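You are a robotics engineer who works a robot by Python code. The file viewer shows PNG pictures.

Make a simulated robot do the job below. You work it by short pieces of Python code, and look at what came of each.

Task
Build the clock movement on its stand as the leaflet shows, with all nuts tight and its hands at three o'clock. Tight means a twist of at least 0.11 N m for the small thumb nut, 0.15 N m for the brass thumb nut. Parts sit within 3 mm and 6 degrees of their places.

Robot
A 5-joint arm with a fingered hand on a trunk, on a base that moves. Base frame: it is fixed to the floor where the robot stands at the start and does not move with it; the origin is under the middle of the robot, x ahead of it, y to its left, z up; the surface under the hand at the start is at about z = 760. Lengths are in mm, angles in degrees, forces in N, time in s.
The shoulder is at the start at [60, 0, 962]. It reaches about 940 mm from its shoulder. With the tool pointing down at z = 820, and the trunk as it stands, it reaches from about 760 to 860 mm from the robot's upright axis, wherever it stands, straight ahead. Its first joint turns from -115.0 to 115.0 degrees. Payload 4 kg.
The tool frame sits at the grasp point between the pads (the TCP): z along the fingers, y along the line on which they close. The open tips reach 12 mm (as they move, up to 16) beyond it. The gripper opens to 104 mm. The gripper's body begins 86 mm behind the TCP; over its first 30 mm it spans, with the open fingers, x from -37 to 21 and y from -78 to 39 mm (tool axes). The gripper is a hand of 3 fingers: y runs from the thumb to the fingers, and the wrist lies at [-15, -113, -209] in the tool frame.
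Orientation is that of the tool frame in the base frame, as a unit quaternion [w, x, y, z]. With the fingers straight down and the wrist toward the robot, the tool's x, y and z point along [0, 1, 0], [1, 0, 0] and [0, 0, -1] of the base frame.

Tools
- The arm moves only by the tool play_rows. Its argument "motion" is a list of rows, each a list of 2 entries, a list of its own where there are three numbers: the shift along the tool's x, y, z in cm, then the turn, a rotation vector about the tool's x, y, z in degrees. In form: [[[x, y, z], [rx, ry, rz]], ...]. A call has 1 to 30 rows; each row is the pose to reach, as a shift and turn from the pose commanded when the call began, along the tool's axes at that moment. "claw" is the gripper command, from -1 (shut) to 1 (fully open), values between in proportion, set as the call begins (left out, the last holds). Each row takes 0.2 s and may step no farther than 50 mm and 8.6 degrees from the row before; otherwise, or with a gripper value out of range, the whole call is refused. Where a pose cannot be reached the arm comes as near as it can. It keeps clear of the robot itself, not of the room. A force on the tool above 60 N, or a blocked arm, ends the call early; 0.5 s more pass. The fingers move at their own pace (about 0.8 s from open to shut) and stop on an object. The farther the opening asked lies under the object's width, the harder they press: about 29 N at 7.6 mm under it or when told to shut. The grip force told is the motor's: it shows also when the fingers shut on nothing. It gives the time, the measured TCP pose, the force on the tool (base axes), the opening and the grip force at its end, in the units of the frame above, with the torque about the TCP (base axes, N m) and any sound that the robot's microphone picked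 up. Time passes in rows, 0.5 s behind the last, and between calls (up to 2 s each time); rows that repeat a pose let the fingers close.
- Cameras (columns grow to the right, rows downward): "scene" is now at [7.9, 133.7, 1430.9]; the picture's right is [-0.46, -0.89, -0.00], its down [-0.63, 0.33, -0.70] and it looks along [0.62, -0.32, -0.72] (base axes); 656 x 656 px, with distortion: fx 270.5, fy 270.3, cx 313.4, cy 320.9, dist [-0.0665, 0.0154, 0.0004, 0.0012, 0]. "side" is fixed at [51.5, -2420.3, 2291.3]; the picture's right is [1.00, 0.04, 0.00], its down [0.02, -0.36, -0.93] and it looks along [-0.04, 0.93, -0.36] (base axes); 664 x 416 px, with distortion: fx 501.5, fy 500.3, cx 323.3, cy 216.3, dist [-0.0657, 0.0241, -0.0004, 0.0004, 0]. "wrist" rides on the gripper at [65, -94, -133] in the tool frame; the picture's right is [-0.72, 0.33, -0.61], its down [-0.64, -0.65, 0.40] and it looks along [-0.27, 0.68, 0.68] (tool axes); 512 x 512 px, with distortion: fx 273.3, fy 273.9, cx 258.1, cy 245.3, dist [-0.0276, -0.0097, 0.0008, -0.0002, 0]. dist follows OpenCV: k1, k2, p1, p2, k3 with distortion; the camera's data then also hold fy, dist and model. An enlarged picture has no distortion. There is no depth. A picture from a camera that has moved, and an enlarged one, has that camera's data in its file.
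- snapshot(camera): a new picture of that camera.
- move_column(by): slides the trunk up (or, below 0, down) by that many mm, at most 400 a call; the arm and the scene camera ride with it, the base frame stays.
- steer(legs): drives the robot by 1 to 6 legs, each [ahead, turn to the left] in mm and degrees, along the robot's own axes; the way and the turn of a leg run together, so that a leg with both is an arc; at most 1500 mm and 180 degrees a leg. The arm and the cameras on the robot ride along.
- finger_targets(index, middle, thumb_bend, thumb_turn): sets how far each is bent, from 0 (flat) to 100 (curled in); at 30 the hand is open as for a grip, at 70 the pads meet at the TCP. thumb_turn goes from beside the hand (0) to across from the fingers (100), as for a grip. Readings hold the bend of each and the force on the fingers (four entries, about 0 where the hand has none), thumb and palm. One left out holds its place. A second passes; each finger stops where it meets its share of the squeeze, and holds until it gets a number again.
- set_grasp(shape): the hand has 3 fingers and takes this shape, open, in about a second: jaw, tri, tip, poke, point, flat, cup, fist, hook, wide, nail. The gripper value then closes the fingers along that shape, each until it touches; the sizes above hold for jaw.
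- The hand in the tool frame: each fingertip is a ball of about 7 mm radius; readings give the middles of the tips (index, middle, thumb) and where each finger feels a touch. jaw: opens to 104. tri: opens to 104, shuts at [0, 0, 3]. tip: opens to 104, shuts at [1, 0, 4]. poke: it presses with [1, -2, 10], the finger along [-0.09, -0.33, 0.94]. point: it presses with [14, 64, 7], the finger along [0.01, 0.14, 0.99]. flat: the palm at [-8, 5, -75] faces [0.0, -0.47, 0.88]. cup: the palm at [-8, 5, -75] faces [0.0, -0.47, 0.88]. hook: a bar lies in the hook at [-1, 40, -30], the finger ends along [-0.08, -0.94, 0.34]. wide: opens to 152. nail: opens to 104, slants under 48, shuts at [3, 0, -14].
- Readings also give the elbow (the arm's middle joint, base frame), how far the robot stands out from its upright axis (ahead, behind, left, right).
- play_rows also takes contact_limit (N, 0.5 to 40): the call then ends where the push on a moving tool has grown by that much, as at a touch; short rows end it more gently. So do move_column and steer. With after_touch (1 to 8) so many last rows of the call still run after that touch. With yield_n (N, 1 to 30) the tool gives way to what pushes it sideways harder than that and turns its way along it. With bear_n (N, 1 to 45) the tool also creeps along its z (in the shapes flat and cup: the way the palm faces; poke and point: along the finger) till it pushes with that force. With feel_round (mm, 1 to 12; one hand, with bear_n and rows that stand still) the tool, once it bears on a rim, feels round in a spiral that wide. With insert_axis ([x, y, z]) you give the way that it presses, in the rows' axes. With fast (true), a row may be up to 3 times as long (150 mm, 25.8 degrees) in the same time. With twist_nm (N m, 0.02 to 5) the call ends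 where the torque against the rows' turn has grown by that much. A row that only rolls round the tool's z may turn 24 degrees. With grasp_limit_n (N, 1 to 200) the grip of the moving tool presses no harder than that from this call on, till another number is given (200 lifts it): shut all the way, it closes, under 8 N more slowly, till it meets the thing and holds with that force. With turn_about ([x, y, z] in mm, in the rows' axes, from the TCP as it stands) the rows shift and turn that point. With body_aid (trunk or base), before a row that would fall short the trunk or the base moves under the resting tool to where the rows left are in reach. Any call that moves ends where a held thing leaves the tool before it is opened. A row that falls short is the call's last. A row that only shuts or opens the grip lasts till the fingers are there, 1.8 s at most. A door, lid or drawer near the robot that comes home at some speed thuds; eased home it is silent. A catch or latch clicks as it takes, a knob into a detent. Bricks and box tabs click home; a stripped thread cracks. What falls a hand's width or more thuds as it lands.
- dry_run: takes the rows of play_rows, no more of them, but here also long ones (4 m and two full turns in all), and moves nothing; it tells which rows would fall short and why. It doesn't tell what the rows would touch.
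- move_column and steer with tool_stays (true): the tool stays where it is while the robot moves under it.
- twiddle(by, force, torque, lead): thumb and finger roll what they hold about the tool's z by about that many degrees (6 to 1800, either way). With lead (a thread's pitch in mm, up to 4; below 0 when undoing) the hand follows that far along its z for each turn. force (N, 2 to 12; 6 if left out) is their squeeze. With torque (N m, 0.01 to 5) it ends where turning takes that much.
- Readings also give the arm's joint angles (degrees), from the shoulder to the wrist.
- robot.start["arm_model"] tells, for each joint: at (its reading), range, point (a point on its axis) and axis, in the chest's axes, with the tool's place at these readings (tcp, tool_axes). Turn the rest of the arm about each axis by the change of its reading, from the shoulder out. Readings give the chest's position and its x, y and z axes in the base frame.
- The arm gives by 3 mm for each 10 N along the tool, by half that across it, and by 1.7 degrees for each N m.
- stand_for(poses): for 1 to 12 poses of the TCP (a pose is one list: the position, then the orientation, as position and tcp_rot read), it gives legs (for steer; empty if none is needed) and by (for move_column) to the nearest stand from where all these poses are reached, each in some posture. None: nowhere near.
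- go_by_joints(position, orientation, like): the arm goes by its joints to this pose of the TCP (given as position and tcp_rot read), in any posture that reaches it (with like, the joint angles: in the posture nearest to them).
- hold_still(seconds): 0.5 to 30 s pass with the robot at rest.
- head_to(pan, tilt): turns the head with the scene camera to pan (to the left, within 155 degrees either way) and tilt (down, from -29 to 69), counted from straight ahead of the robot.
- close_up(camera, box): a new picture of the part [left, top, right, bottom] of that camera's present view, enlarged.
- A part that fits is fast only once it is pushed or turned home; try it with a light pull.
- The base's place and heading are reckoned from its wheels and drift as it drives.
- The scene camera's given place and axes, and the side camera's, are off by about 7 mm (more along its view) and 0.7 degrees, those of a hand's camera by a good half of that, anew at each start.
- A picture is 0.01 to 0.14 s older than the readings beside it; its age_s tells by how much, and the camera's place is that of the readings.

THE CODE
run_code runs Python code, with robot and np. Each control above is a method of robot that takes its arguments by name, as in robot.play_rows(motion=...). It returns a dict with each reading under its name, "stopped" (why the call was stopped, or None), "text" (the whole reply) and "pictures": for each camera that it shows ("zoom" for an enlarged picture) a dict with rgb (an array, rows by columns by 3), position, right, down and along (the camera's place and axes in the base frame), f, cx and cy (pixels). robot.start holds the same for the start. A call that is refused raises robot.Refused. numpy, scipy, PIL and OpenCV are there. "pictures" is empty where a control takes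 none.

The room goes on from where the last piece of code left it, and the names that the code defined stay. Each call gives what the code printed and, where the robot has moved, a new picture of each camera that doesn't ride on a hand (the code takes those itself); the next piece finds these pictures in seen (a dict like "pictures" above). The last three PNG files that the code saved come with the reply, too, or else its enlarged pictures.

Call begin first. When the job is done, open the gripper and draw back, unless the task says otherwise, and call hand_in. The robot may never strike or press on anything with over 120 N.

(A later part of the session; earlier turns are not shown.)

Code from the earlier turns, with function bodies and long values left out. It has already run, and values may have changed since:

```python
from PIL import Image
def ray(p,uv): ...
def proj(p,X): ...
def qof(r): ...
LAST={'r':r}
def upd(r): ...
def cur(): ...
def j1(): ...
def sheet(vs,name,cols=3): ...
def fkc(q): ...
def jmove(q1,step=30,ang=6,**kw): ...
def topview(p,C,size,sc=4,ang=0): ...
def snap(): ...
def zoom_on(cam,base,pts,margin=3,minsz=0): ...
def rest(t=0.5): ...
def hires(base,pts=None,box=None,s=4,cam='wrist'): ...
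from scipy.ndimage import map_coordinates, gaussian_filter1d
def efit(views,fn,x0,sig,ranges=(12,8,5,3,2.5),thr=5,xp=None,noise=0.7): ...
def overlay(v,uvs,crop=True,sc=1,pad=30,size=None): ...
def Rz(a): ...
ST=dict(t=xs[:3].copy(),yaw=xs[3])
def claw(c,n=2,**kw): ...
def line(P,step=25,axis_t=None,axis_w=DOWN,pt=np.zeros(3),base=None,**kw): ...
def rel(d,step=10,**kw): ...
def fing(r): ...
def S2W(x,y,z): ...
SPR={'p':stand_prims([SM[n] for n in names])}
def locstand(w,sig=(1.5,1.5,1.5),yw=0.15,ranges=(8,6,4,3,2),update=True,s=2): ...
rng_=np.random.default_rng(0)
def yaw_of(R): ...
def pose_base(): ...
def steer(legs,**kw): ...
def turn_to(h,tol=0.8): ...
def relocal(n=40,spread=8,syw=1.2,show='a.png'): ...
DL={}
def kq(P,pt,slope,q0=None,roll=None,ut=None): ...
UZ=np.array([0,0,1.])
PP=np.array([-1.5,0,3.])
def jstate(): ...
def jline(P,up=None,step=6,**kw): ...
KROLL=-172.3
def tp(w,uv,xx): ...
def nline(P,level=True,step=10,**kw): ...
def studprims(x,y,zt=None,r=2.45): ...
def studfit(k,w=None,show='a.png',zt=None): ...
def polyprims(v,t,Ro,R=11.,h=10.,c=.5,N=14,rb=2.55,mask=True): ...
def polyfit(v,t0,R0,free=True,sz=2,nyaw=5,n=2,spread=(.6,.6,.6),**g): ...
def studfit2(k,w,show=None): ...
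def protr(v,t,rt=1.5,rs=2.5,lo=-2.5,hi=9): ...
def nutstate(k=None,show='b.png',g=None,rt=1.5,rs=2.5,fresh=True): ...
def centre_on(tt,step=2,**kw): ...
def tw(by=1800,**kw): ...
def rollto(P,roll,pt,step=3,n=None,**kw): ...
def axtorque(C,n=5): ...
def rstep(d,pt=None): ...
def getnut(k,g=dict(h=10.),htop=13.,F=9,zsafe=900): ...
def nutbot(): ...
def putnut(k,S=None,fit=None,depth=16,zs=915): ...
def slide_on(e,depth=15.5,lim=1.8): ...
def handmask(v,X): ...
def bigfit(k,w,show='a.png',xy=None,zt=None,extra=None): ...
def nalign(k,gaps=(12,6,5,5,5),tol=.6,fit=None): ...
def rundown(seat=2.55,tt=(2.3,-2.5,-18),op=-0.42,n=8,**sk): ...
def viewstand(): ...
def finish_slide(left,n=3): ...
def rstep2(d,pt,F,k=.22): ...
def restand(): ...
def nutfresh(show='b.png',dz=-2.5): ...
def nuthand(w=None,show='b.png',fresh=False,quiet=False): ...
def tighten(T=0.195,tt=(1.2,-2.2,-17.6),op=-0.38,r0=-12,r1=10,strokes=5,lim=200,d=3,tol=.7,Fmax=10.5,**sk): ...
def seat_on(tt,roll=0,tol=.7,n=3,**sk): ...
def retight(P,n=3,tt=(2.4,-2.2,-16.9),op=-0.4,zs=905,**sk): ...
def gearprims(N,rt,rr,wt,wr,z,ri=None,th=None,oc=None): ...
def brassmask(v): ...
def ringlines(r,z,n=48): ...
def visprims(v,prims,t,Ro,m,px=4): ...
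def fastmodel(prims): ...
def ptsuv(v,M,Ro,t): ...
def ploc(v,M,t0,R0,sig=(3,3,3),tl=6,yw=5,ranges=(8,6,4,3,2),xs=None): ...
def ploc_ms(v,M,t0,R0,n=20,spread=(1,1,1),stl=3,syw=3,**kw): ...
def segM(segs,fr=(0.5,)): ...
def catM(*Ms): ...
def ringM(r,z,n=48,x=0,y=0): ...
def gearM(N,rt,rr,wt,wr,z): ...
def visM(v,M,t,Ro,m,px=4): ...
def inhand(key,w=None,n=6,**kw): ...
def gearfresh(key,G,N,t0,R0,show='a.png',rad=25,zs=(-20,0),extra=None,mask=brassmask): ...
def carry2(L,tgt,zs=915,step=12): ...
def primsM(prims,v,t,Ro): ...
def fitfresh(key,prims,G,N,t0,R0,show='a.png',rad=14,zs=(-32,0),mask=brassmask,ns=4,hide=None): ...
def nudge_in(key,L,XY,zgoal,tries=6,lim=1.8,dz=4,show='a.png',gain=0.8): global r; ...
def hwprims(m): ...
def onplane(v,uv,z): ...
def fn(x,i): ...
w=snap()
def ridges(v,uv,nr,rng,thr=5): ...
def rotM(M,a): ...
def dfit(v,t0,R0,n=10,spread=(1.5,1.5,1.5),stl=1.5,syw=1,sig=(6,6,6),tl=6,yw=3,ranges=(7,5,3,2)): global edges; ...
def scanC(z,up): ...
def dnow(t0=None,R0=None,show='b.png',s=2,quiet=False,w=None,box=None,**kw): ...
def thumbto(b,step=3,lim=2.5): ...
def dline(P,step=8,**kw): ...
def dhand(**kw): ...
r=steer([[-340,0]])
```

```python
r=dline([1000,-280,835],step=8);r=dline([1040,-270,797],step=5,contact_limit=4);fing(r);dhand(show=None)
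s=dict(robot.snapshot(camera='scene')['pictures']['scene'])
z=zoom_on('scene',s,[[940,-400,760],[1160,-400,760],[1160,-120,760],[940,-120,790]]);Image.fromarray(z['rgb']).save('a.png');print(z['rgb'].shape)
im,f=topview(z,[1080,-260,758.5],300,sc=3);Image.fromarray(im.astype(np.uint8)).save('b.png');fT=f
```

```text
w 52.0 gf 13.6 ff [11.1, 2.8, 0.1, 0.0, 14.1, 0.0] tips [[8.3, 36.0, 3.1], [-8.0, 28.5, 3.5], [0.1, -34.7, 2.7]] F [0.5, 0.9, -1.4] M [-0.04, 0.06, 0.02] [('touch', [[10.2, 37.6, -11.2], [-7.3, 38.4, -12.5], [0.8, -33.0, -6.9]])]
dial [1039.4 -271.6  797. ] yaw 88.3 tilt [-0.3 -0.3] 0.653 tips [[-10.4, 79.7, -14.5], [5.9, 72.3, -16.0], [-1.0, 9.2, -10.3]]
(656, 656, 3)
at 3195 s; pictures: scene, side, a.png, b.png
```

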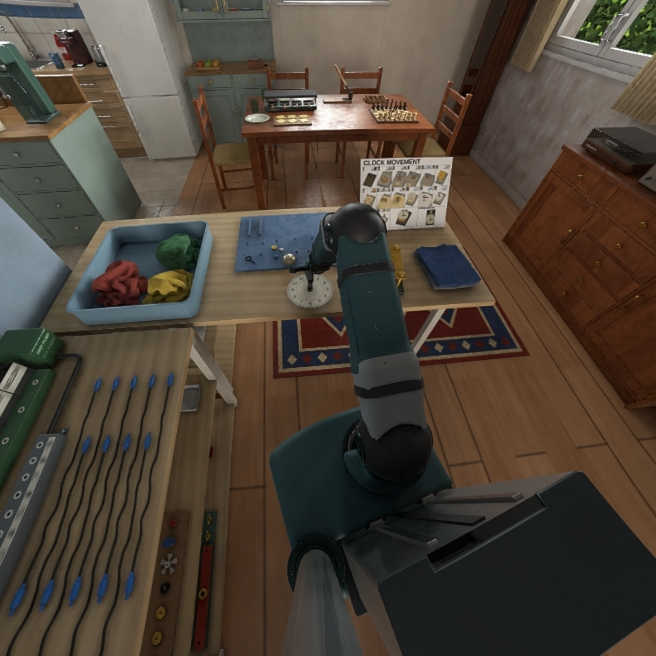

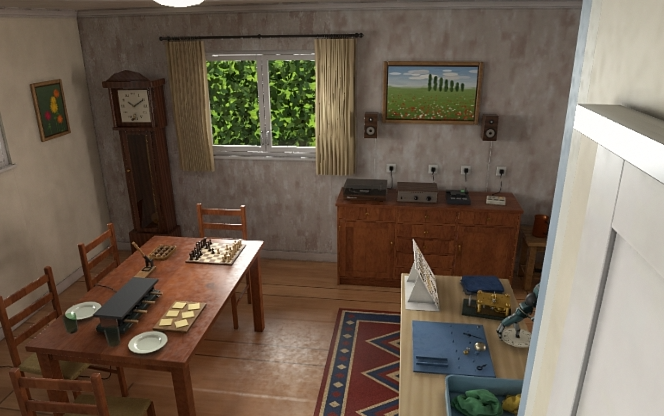

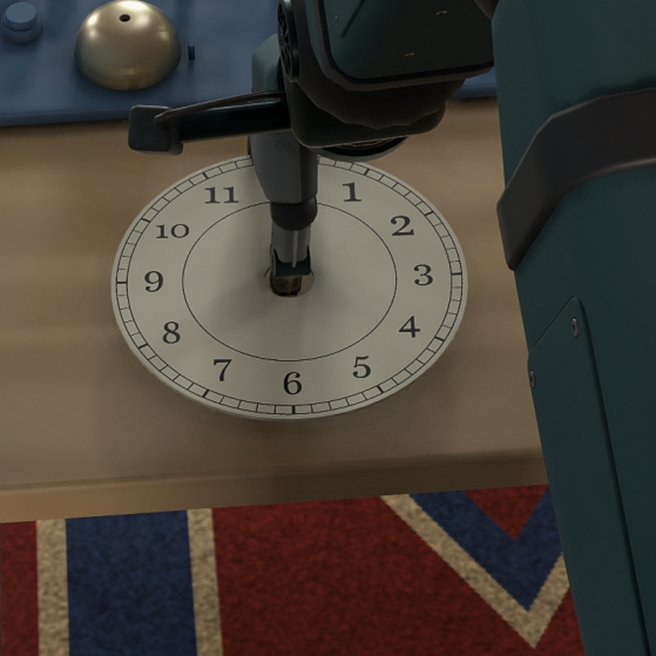

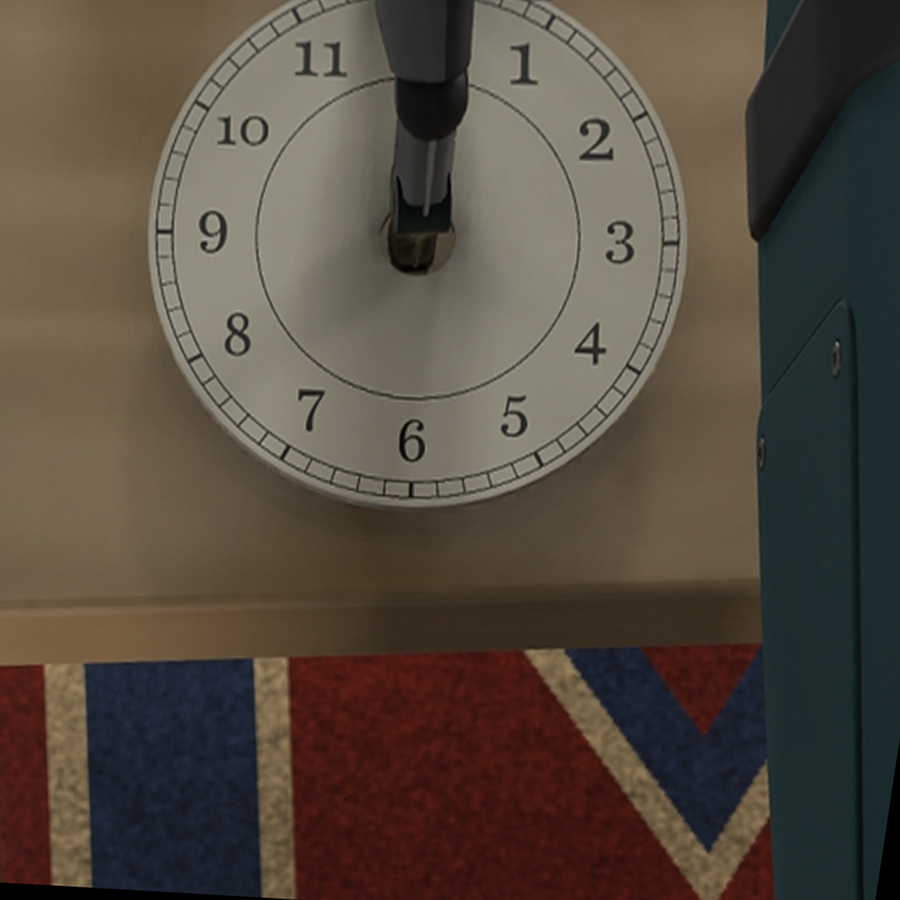

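```python
o,d=ray(z,(290,279));tS=o+d*(DL['t'][2]-o[2])/d[2]
t,Ro,info=dfit(z,tS,DL['R'],sig=(5,5,.05),tl=.3,n=10,spread=(1,1,0),stl=0);print(t,yaw_of(Ro),info['score'],'offset scene->wrist',DL['t']-t)
off=DL['t']-t
for uv in [(20,596),(420,586),(740,577),(20,608),(420,598),(740,589)]: print(uv,(fT(uv)+off).round(1))
print(z['position'],z['rgb'].shape)
im=Image.open('b.png').crop((300,540,600,680)).resize((1200,560),Image.LANCZOS);im=np.clip(np.array(im).astype(float)*2.2-60,0,255).astype(np.uint8);Image.fromarray(im).save('c.png')
```

```text
[1043.53 -272.04  797.  ] 88.44642205494715 0.831 offset scene->wrist [-4.14  0.49 -0.02]
(20, 596) [1124.7 -402.7  758.5]
(420, 586) [1121.4 -269.3  758.5]
(740, 577) [1118.4 -162.7  758.5]
(20, 608) [1128.7 -402.7  758.5]
(420, 598) [1125.4 -269.3  758.5]
(740, 589) [1122.4 -162.7  758.5]
[1717.4 -298.3 1553.4] (656, 656, 3)
at 3195 s; pictures: c.png
```

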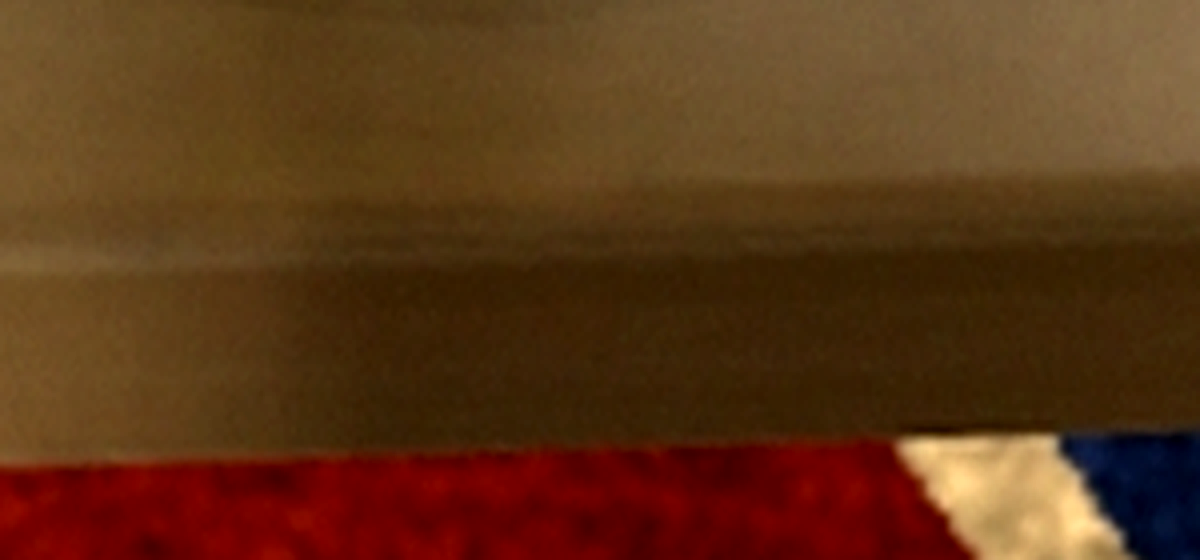

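```python
r=dline([1058,-272,795],step=4,contact_limit=4);dhand(show=None)
r=dline([1058,-272,781],step=1,contact_limit=3);fing(r);dhand(show=None)
```

```text
dial [1058.8 -271.4  795.5] yaw 88.2 tilt [ 0.1 -0.2] 0.654 tips [[-10.4, 79.7, -14.5], [5.9, 72.3, -16.1], [-1.0, 9.2, -10.3]]
STOP: stopped in row 15: the force on the tool changed by as much as was asked; the commanded pose now lies on the row's line, as far along as the tool got
  w 51.8 gf 13.8 ff [11.3, 5.0, 0.0, 0.1, 14.4, 0.0] tips [[8.3, 36.0, 3.1], [-9.0, 29.0, 2.8], [1.1, -34.0, 2.3]] F [-0.1, -1.4, 1.4] M [0.05, 0.1, 0.01] [('touch', [[10.5, 37.8, -10.8], [-7.9, 38.0, -12.6], [0.7, -32.9, -7.1]])]
dial [1057.8 -273.6  784.3] yaw 87.1 tilt [ 0.1 -0.1] 0.655 tips [[-10.5, 79.6, -14.6], [6.9, 73.1, -15.6], [-1.2, 10.0, -10.1]]
at 3200 s; pictures: scene, side, 4669_zoom.png, 4670_zoom.png, 4671_zoom.png
```

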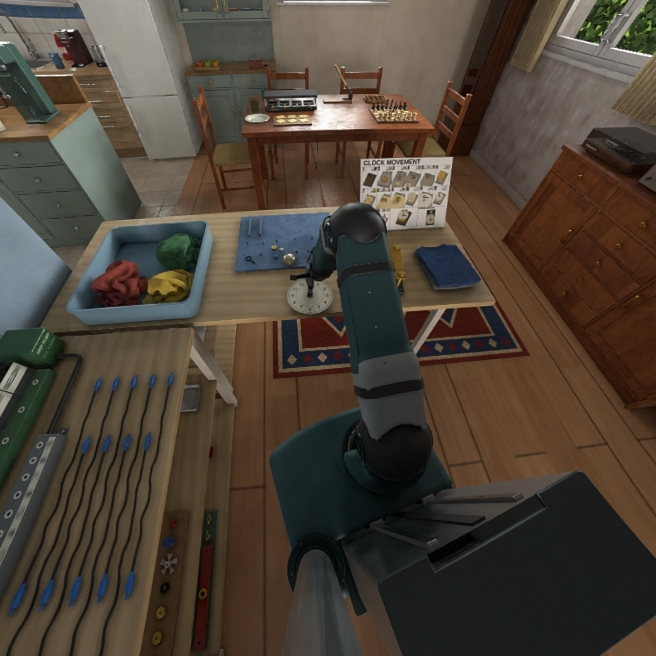

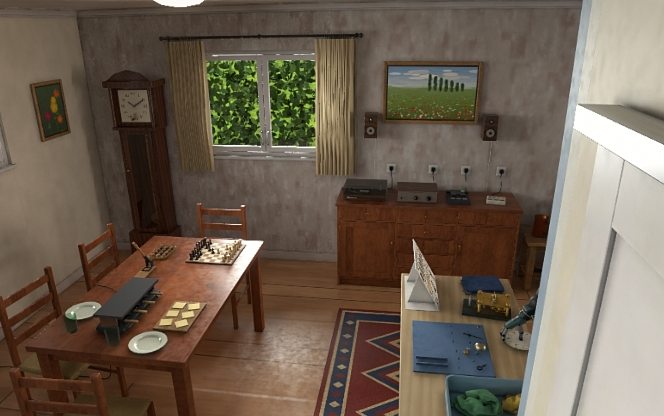

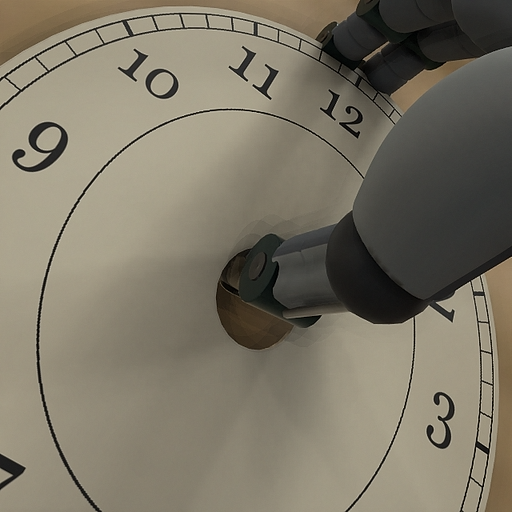

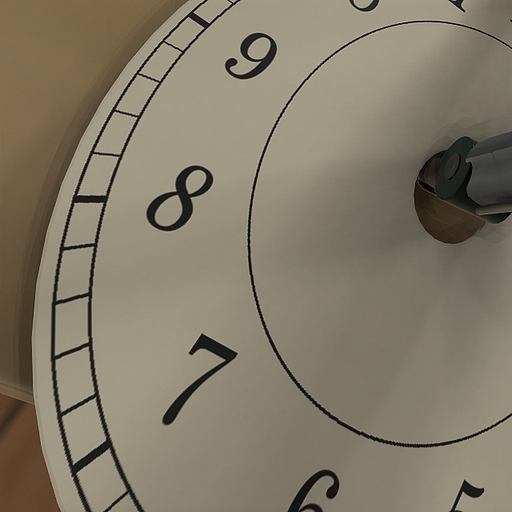

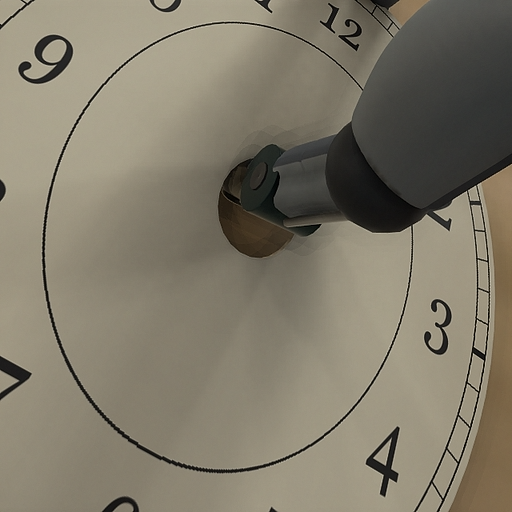

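```python
def clawmove(c,d,n=3,**kw):
    p,R=cur();dt=R.T@np.array(d,float)/10
    return upd(robot.play_rows(motion=[[list(dt*min(1,(i+1)/2)),[0,0,0]] for i in range(n)],claw=c,**kw))
p,R=cur();u=R[:,1].copy();u[2]=0
r=clawmove(0.3,u*2.5,4);fing(r);dnow(show=None)
r=clawmove(0.52,u*2.5+[0,0,1],4);fing(r);dnow()
```

```text
w 68.6 gf 0.1 ff [0.0, 3.0, 0.1, 0.0, 0.1, 0.1] tips [[7.5, 41.8, 3.3], [-8.8, 44.9, 2.5], [1.0, -42.4, 3.1]] F [1.0, 0.3, 2.4] M [0.03, 0.08, -0.02] [('touch', [None, [-12.8, 46.4, 11.1], None])]
dial [1058.  -272.5  783.9] yaw 87.2 tilt [-0.  0.] 0.665 tips [[-10.1, 86.3, -13.9], [6.1, 89.7, -15.0], [-1.4, 2.4, -9.1]]
  w 77.5 gf 0.1 ff [0.1, 0.0, 0.0, 0.1, 0.1, 0.1] tips [[9.5, 45.1, 3.8], [-8.9, 48.6, 3.6], [-0.4, -47.0, 2.8]] F [-0.3, -0.1, 0.9] M [0.01, -0.01, -0.02] []
dial [1058.  -273.4  783.1] yaw 87.2 tilt [-0.1  0.1] 0.666 tips [[-12.3, 92.8, -13.4], [6.0, 96.6, -15.3], [0.1, 1.2, -7.6]]
at 3203 s; pictures: scene, side, b.png
```

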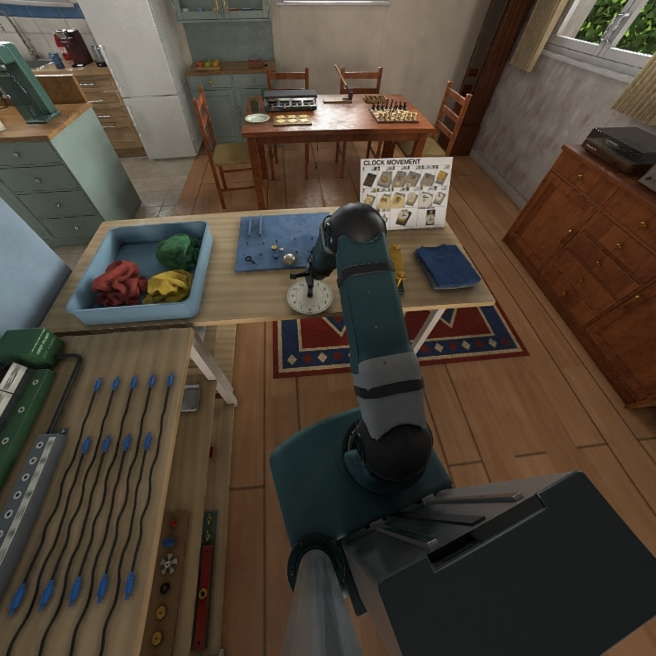

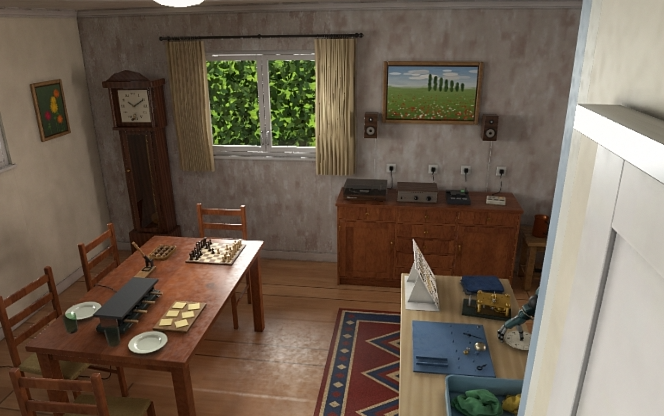

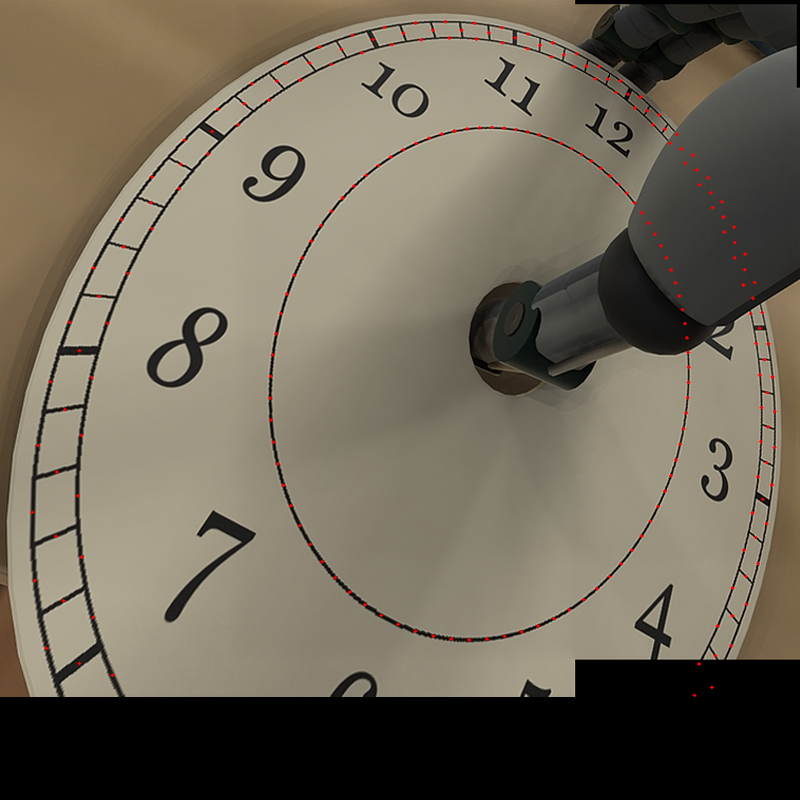

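```python
r=rel([0,0,24]+u*0.8,step=2,contact_limit=2.5);fing(r)
r=rel([0,0,30],step=8);dnow(show=None);r=claw(-0.5,3)
line([1080,-200,1000],step=20)
def swing(dq):
    q=qof(LAST['r']);q[0]+=dq;return jmove(q,step=40)
print(qof(LAST['r']).round(1))
swing(-22);turn_to(226,3);swing(-30);turn_to(255.6,0.8);r=steer([[40,0]]);print(pose_base(),j1(),qof(LAST['r']).round(1),cur()[0])
r=upd(robot.head_to(pan=-80,tilt=50))
```

```text
w 76.7 gf 0.1 ff [0.1, 0.1, 0.0, 0.1, 0.0, 0.0] tips [[9.5, 45.1, 3.8], [-9.2, 47.9, 3.3], [-0.4, -47.0, 2.8]] F [-0.2, 0.3, 0.4] M [-0.01, -0.03, 0.02] []
dial [1057.2 -273.7  783.9] yaw 87.2 tilt [-0.1  0.1] 0.768 tips [[-13.1, 94.1, 39.8], [5.5, 97.3, 38.2], [-0.6, 2.5, 45.7]]
[ 15.4  18.  112.4  12.4  -0.1]
[1677.7 -187.7 -104. ] [1661.38 -255.96 1096.85] [-36.4  18.3 112.6  11.7  -0.1] [1884.4 -754.3  999.3]
at 3222 s; pictures: scene, side, 4690_zoom.png, 4691_zoom.png, 4692_zoom.png
```

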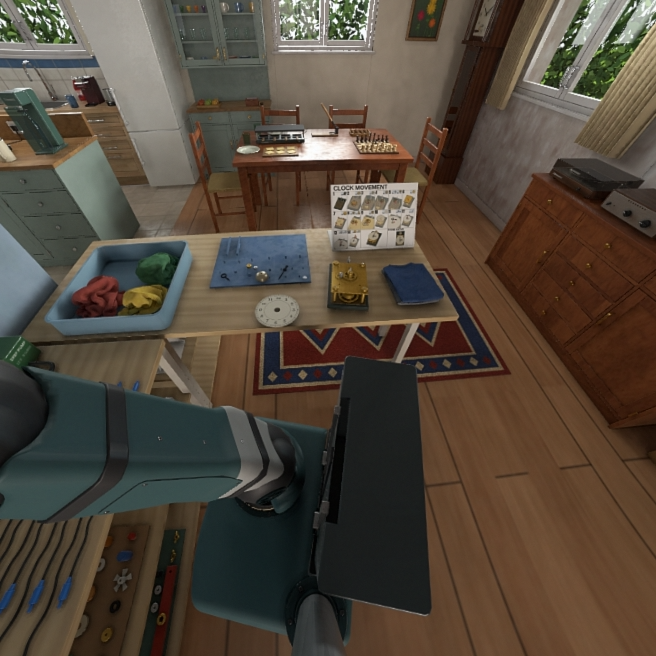

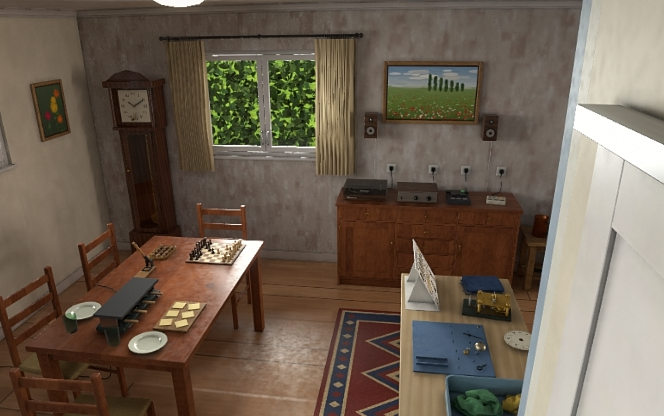

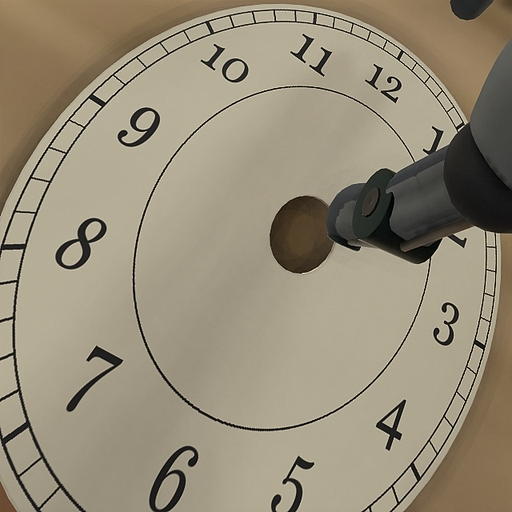

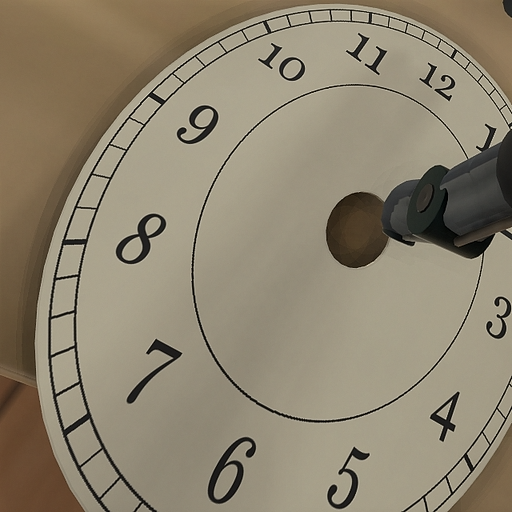

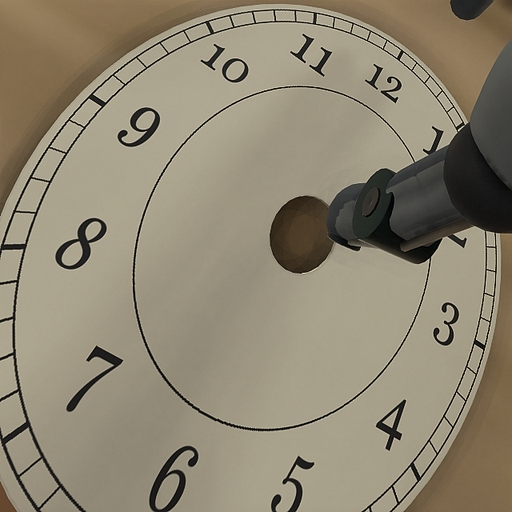

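```python
fing(LAST['r']);p,R=cur();line([p[0],p[1],1040],step=15)
r=swing(76-qof(LAST['r'])[0]);print(qof(LAST['r']).round(1),cur()[0],r['ft_force'])
r=upd(robot.head_to(pan=-75,tilt=50))
d=ST['t'][:2]-j1()[:2];d/=np.linalg.norm(d);line([*(ST['t'][:2]-45*d),985],step=20)
SPR['p']=[q for q in SPR['p'] if not (q[0]=='circ' and q[1]==-33.1)]+[('circ',0,0,69.0,20.8,30)]
t0,y0=ST['t'].copy(),ST['yaw'];relocal(n=60,spread=8,syw=1.5,show='a.png')
DL['t']=ST['t']+Rz(ST['yaw']-y0)@(DL['t']-t0);DL['R']=Rz(ST['yaw']-y0)@DL['R']
```

```text
w 26.1 gf 0.1 ff [0.0, 0.1, 0.0, 0.0, 0.0, 0.1] tips [[9.0, 20.5, 3.5], [-8.3, 19.5, 3.9], [-0.1, -20.9, 3.5]] F [0.7, -0.3, 0.7] M [-0.04, 0.01, 0.0] []
[ 75.6  13.6 110.2  18.6  -0.1] [1115.  -266.2 1047.3] [0.0, -0.2, -0.5]
coarse [ 2.46 15.81 -0.07] -1.3536697061778113 0.74
stand [954.27  34.29 786.28] 81.28127959168309 0.8 0.18
at 3234 s; pictures: scene, side, a.png
```

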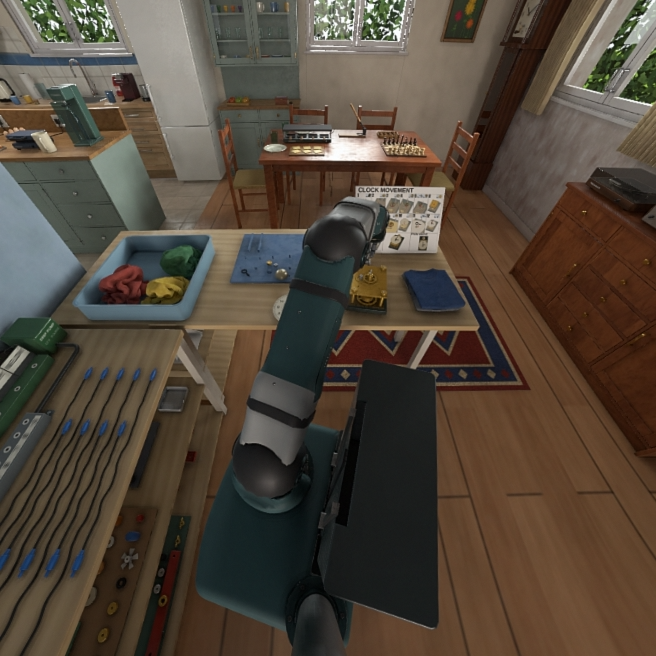

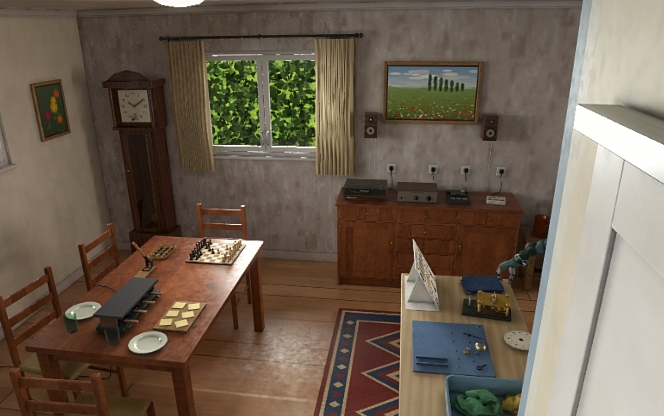

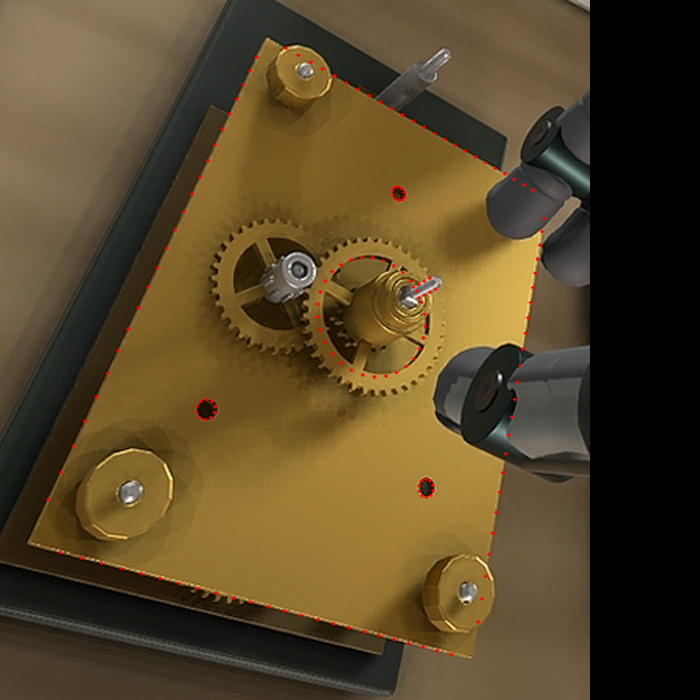

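```python
VV=[];SS=[]
def standview(P):
    line(P,step=15);w=snap();ts,Rs,i2,v2=locstand(w,yw=.4)
    v=hires(w,[S2W(a,b,z) for a in(-58,30) for b in(-30,30) for z in (62,108)],s=5);VV.append(v);SS.append((ts,Rs));print(i2['inl'],i2['med'])
SPR['p']=[q for q in SPR['p'] if q[0]=='line' or (q[0]=='circ' and q[4]<3)]
standview([*(ST['t'][:2]-45*d),950]);n_=np.array([d[1],-d[0]]);standview([*(ST['t'][:2]+10*d+70*n_),945])
def fitring(r0,z0,xy=(0,0),n=48):
    M=ringM(1,0,n)
    def fn(x,i):
        ts,Rs=SS[i];return ptsuv(VV[i],(M[0]*x[3],M[1]),Rs,ts+Rs@x[:3])
    best=None
    for k in range(12):
        x,info=efit(VV,fn,np.r_[xy,z0,r0]+rng_.normal(size=4)*[.7,.7,1,.1]*(k>0),[2,2,3,.3],ranges=(8,5,3,2),xp=np.r_[xy,z0,r0])
        if best is None or info['inl']>best[1]['inl']: best=(x,info)
    x,info=best;print(x,info['inl']);return [fn(x,i)[0] for i in range(2)]
U=[fitring(20.8,70),fitring(15.8,64,(-33.1,0)),fitring(5.7,78,(-33.1,0),24),fitring(9,89.6,n=30),fitring(6,91,n=24),fitring(10.8,83.5,n=30)]
sheet([overlay(VV[i],np.vstack([u_[i] for u_ in U]),size=750) for i in range(2)],'a.png',2)
```

```text
0.86 0.13
0.79 0.13
[ 1.43  1.22 69.57 20.84] 0.91
[-33.12  -0.66  64.23  15.86] 0.77
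[-33.11  -0.6   78.46   5.77] 0.92
[ 0.98  1.56 88.98  8.96] 0.63
[ 0.99  0.7  90.43  6.16] 0.85
[ 1.39  1.14 84.22 10.89] 0.78
at 3237 s; pictures: scene, side, a.png
```

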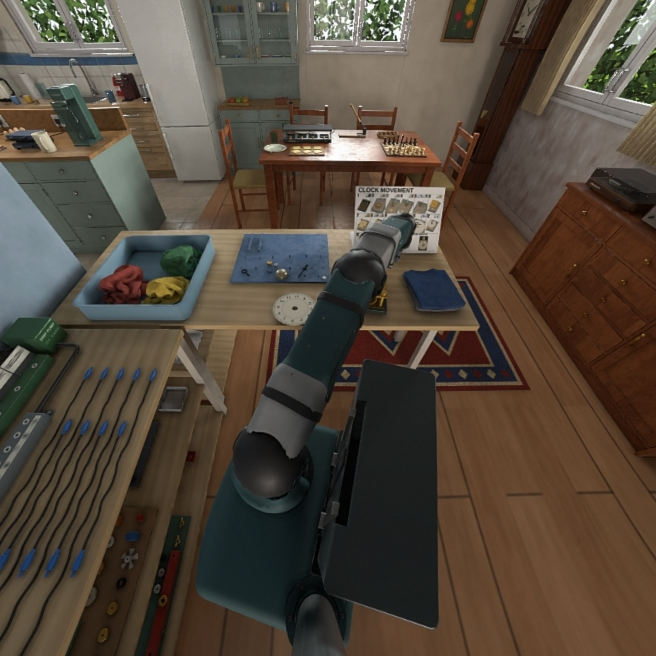

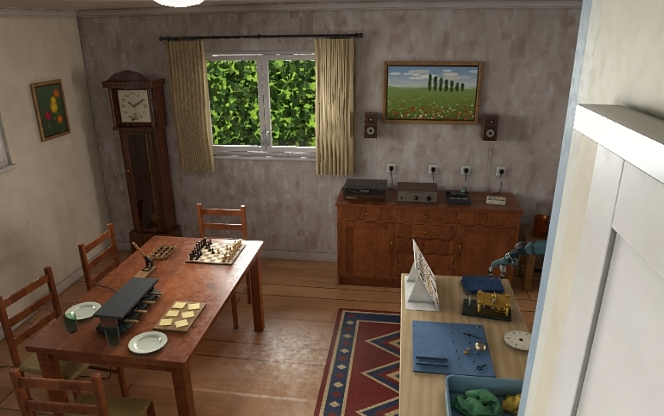

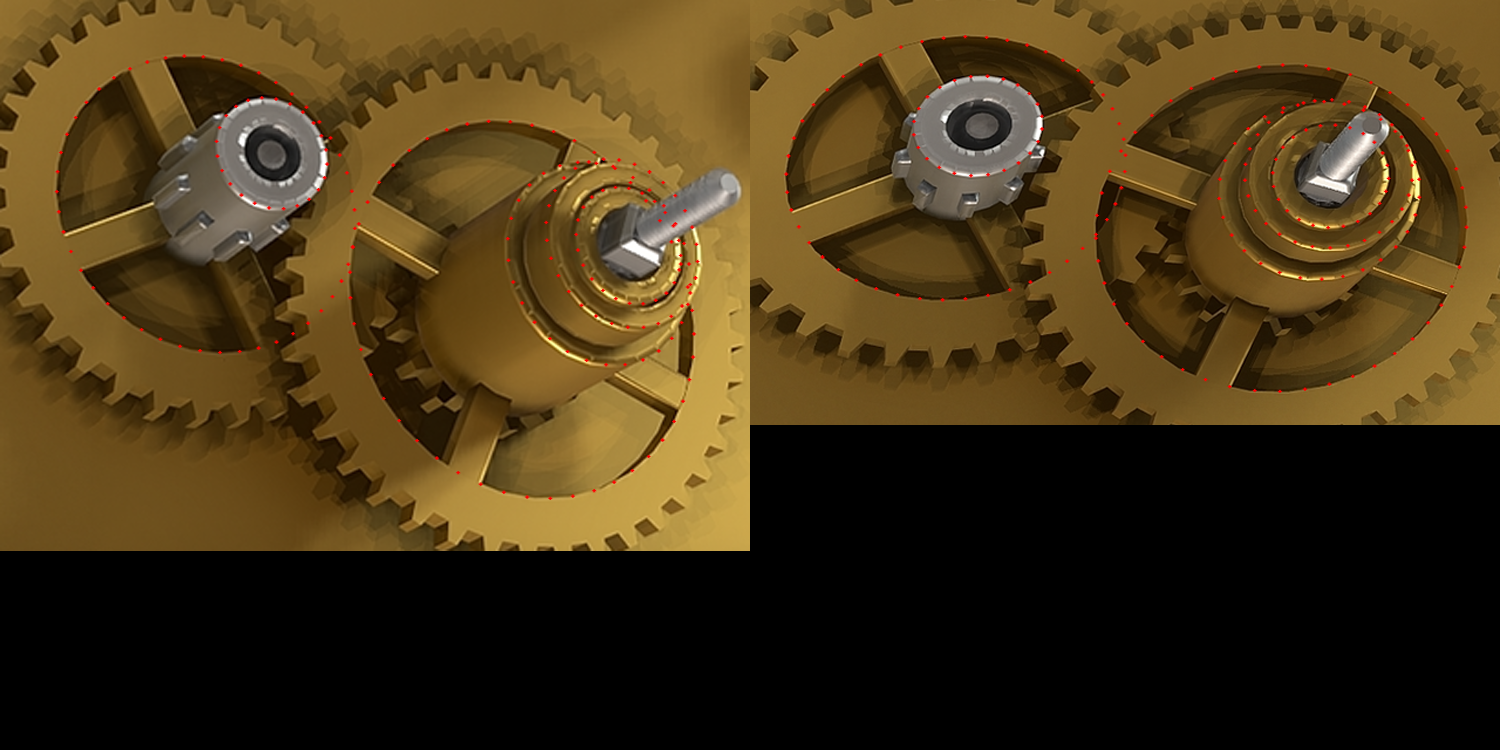

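```python
line([*(ST['t'][:2]-45*d),985],step=20);line([DL['t'][0]+70,DL['t'][1]+25,950],step=25)
dnow(n=40,spread=(4,4,1),stl=.3,syw=1,tl=1,sig=(12,12,4),ranges=(12,8,5,3,2),show='a.png')
r=upd(robot.set_grasp(shape='jaw'));r=claw(-0.7,4,grasp_limit_n=200)
J=j1();u=(DL['t'][:2]-J[:2]);u/=np.linalg.norm(u);print('azimuth',np.degrees(np.arctan2(u[1],u[0]))%360,'dial 12',yaw_of(DL['R'])+90,'dist',np.linalg.norm(DL['t'][:2]-J[:2]))
P=np.r_[J[:2]+u*540,1010];line(P,step=20)
q0=qof(LAST['r']);q1=kq(np.r_[J[:2]+u*560,990],PP,-5,np.array([q0[0],30,130,-40,KROLL]),ut=UZ);print(q0.round(1),q1.round(1))
for s_ in np.linspace(0,1,7):
    p,R=fkc(q0+(q1-q0)*s_);print(p.round(0),(p+R@[65,-94,-133]).round(0))
```

```text
dial [1055.4 -257.5  783.3] yaw 79.8 tilt [0. 0.] 0.943 tips [[19.2, -42.1, 161.0], [36.5, -40.8, 160.7], [33.8, -81.9, 161.5]]
azimuth 180.1610752625522 dial 12 169.81465297416025 dist 605.1204598050791
[ 76.4  16.2 113.   13.9   0.2] [  73.    23.8  133.7  -36.  -172.3]
[1120. -258. 1014.] [1213. -324. 1147.]
[1120. -244.  992.] [1246. -304. 1099.]
[1115. -232.  979.] [1265. -270. 1061.]
[1107. -225.  975.] [1271. -231. 1038.]
[1101. -226.  978.] [1265. -199. 1033.]
[1098. -237.  984.] [1254. -183. 1044.]
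[1104. -256.  990.] [1246. -186. 1064.]
at 3247 s; pictures: scene, side, a.png
```

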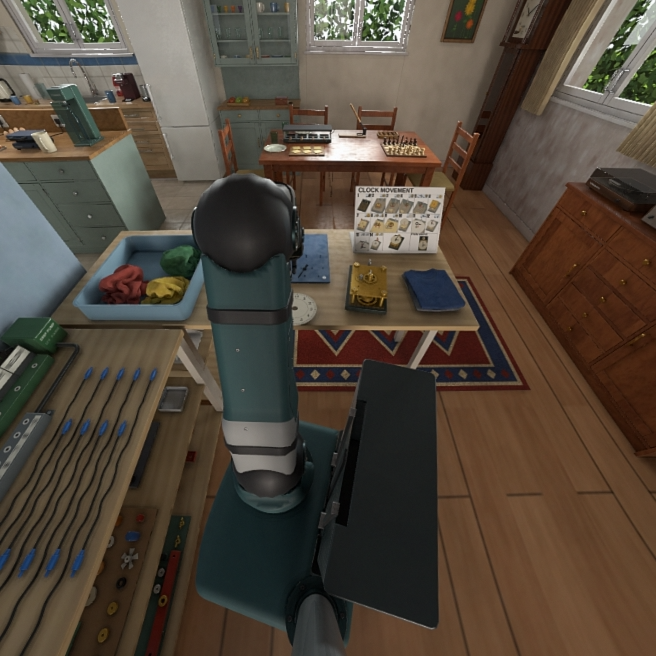

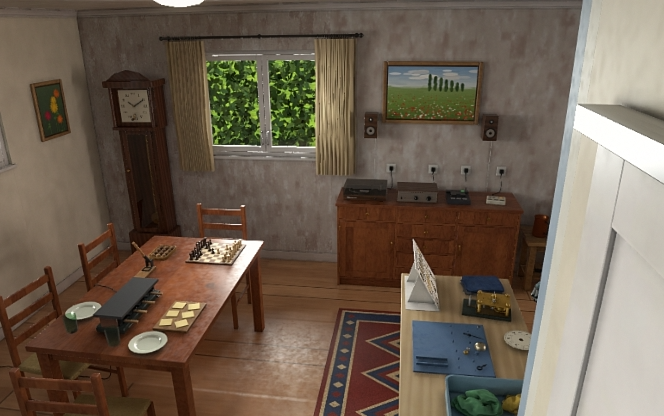

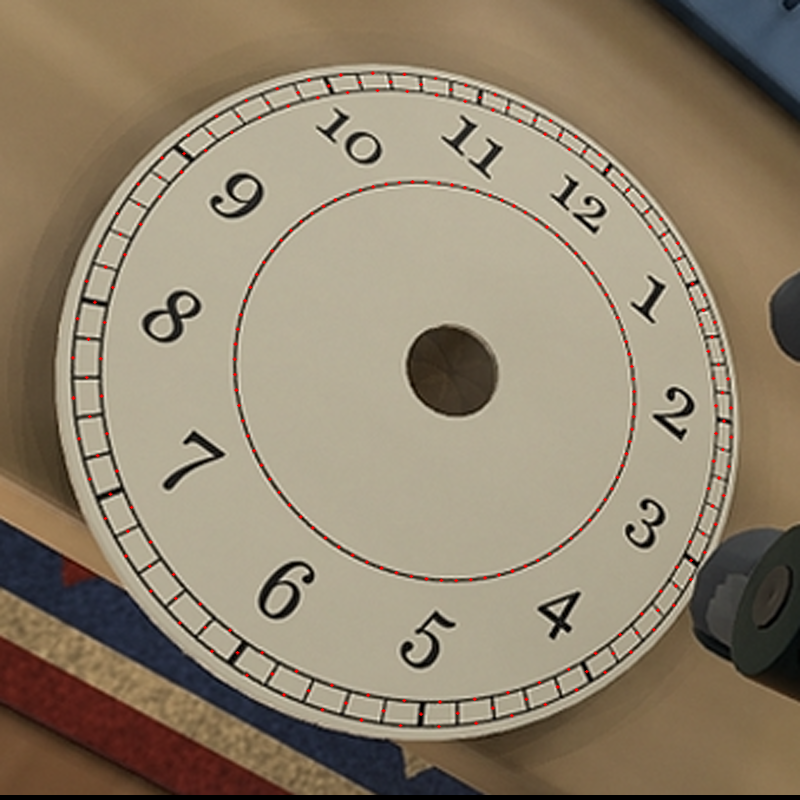

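```python
def tickphase(v,t,Ro):
    g=v['rgb'].astype(np.float32).mean(2);H,W_=g.shape;S=np.full(60,np.nan)
    for k in range(60):
        a=np.radians(6*k)+np.linspace(-1.3,1.3,15)/80;b=np.radians(6*k)+np.array([-3,-2.5,2.5,3])/80
        X=np.c_[79.9*np.cos(np.r_[a,b]),79.9*np.sin(np.r_[a,b]),np.zeros(19)];uv=proj(v,t+X@Ro.T)
        if uv.min()<2 or uv[:,0].max()>W_-3 or uv[:,1].max()>H-3: continue
        I=map_coordinates(g,[uv[:,1],uv[:,0]],order=1);bg=np.median(I[15:])
        if bg>70: S[k]=1-I[:15].mean()/bg
    m=np.array([np.nanmedian(S[j::5]) for j in range(5)]);j=int(np.nanargmax(m));return (j+2)%5-2,m
_dfit=dfit
def dfit(v,t0,R0,**kw):
    t,Ro,info=_dfit(v,t0,R0,**kw);j,m=tickphase(v,t,Ro)
    if j: Ro=Ro@Rz(6*j)
    info['ph']=(j,m.round(2));return t,Ro,info
t,Ro,info=dfit(DL['v'],DL['t'],DL['R'],n=2);print(yaw_of(Ro),info['ph']);DL['R']=Ro
r=jmove(q1);print(qof(LAST['r']).round(1),jstate(),r['ft_force'])
```

```text
85.81282938823749 (1, array([0.13, 0.38, 0.13, 0.14, 0.14]))
[  73.2   23.8  133.9  -36.1 -172.3] (array([1101.97, -255.88,  986.63]), np.float64(-5.047897801504789), np.float64(177.87331424336162)) [0.5, 0.0, 0.6]
at 3253 s; pictures: scene, side
```

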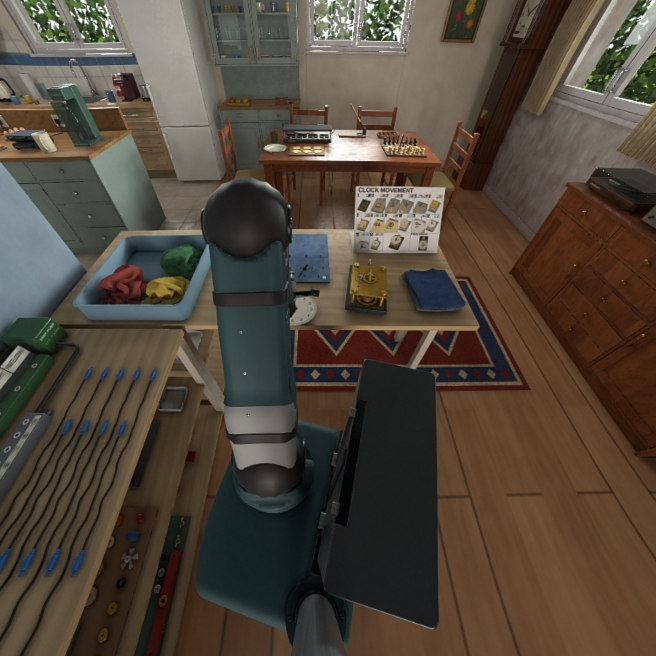

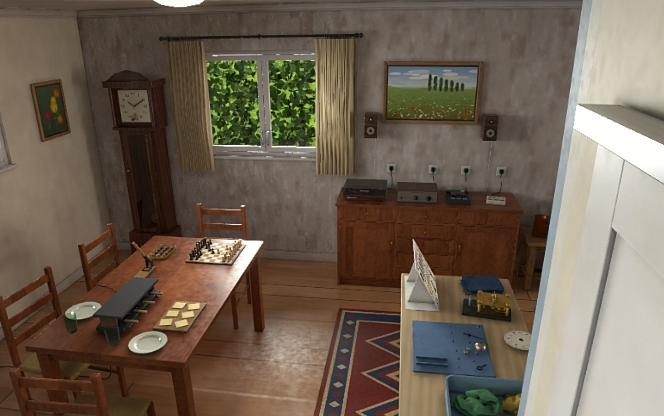

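```python
u3=np.r_[np.cos(np.radians(177.9)),np.sin(np.radians(177.9)),0]
P=DL['t']-u3*118
r=jline([P[0],P[1],960],up=10,step=12);r=jline([P[0],P[1],830],step=15,contact_limit=5);r=jline([P[0],P[1],790],step=8,contact_limit=3)
print(jstate(),qof(LAST['r']).round(1));dnow(n=30,spread=(2,2,2),stl=.5,syw=.7,show='b.png')
w=snap();Image.fromarray(w['rgb']).resize((1024,1024),Image.LANCZOS).save('a.png')
```

```text
Traceback (most recent call last):
  File "code306", line 3, in <module>
    r=jline([P[0],P[1],960],up=10,step=12);r=jline([P[0],P[1],830],step=15,contact_limit=5);r=jline([P[0],P[1],790],step=8,contact_limit=3)
  File "code180", line 6, in jline
    r=kline(P,PP,None if up is None else -up,step=step,ut=UZ,**kw);return r
  File "code135", line 17, in kline
    s=(i+1)/n;q=kq(P0+(P-P0)*s,pt,s0+(slope-s0)*s,q,roll=kw.get('_roll'),ut=ut);poses.append(fkc(q))
                ~~^^^^^^^^^^^^^^^^^^^^^^^^^^^^^^^^^^^^^^^^^^^^^^^^^^^^^^^^^^^^^
  File "code135", line 9, in kq
    assert np.abs(s.fun).max()<.3 and (q>JR[:,0]+.5).all() and (q<JR[:,1]-.5).all(),(q,s.fun)
           ^^^^^^^^^^^^^^^^^^^^^^^^^^^^^^^^^^^^^^^^^^^^^^^^^^^^^^^^^^^^^^^^^^^^^^^^
AssertionError: (array([  72.12,   27.32,  146.92,  -57.62, -172.3 ]), array([ 0., -0.,  0., -0.]))
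at 3253 s; pictures: none, as the robot has not moved
```

```python
P1_=DL['t']-u3*85
r=jline([P1_[0],P1_[1],910],up=10,step=12);r=jline([P[0],P[1],860],step=10,contact_limit=5);r=jline([P[0],P[1],790],step=8,contact_limit=3)
print(jstate(),qof(LAST['r']).round(1));dnow(n=30,spread=(2,2,2),stl=.5,syw=.7,show='b.png')
w=snap();Image.fromarray(w['rgb']).resize((1024,1024),Image.LANCZOS).save('a.png')
```

```text
(array([1172.76, -263.45,  792.01]), np.float64(-10.237763433128244), np.float64(179.2066280193615)) [  71.9   63.6  131.9  -78.9 -172.4]
dial [1053.1 -255.3  785.3] yaw 85.8 tilt [0. 0.] 0.32 tips [[6.4, -115.1, -8.4], [-10.5, -116.8, -6.3], [3.9, -122.3, 22.4]]
at 3261 s; pictures: scene, side, b.png, a.png
```

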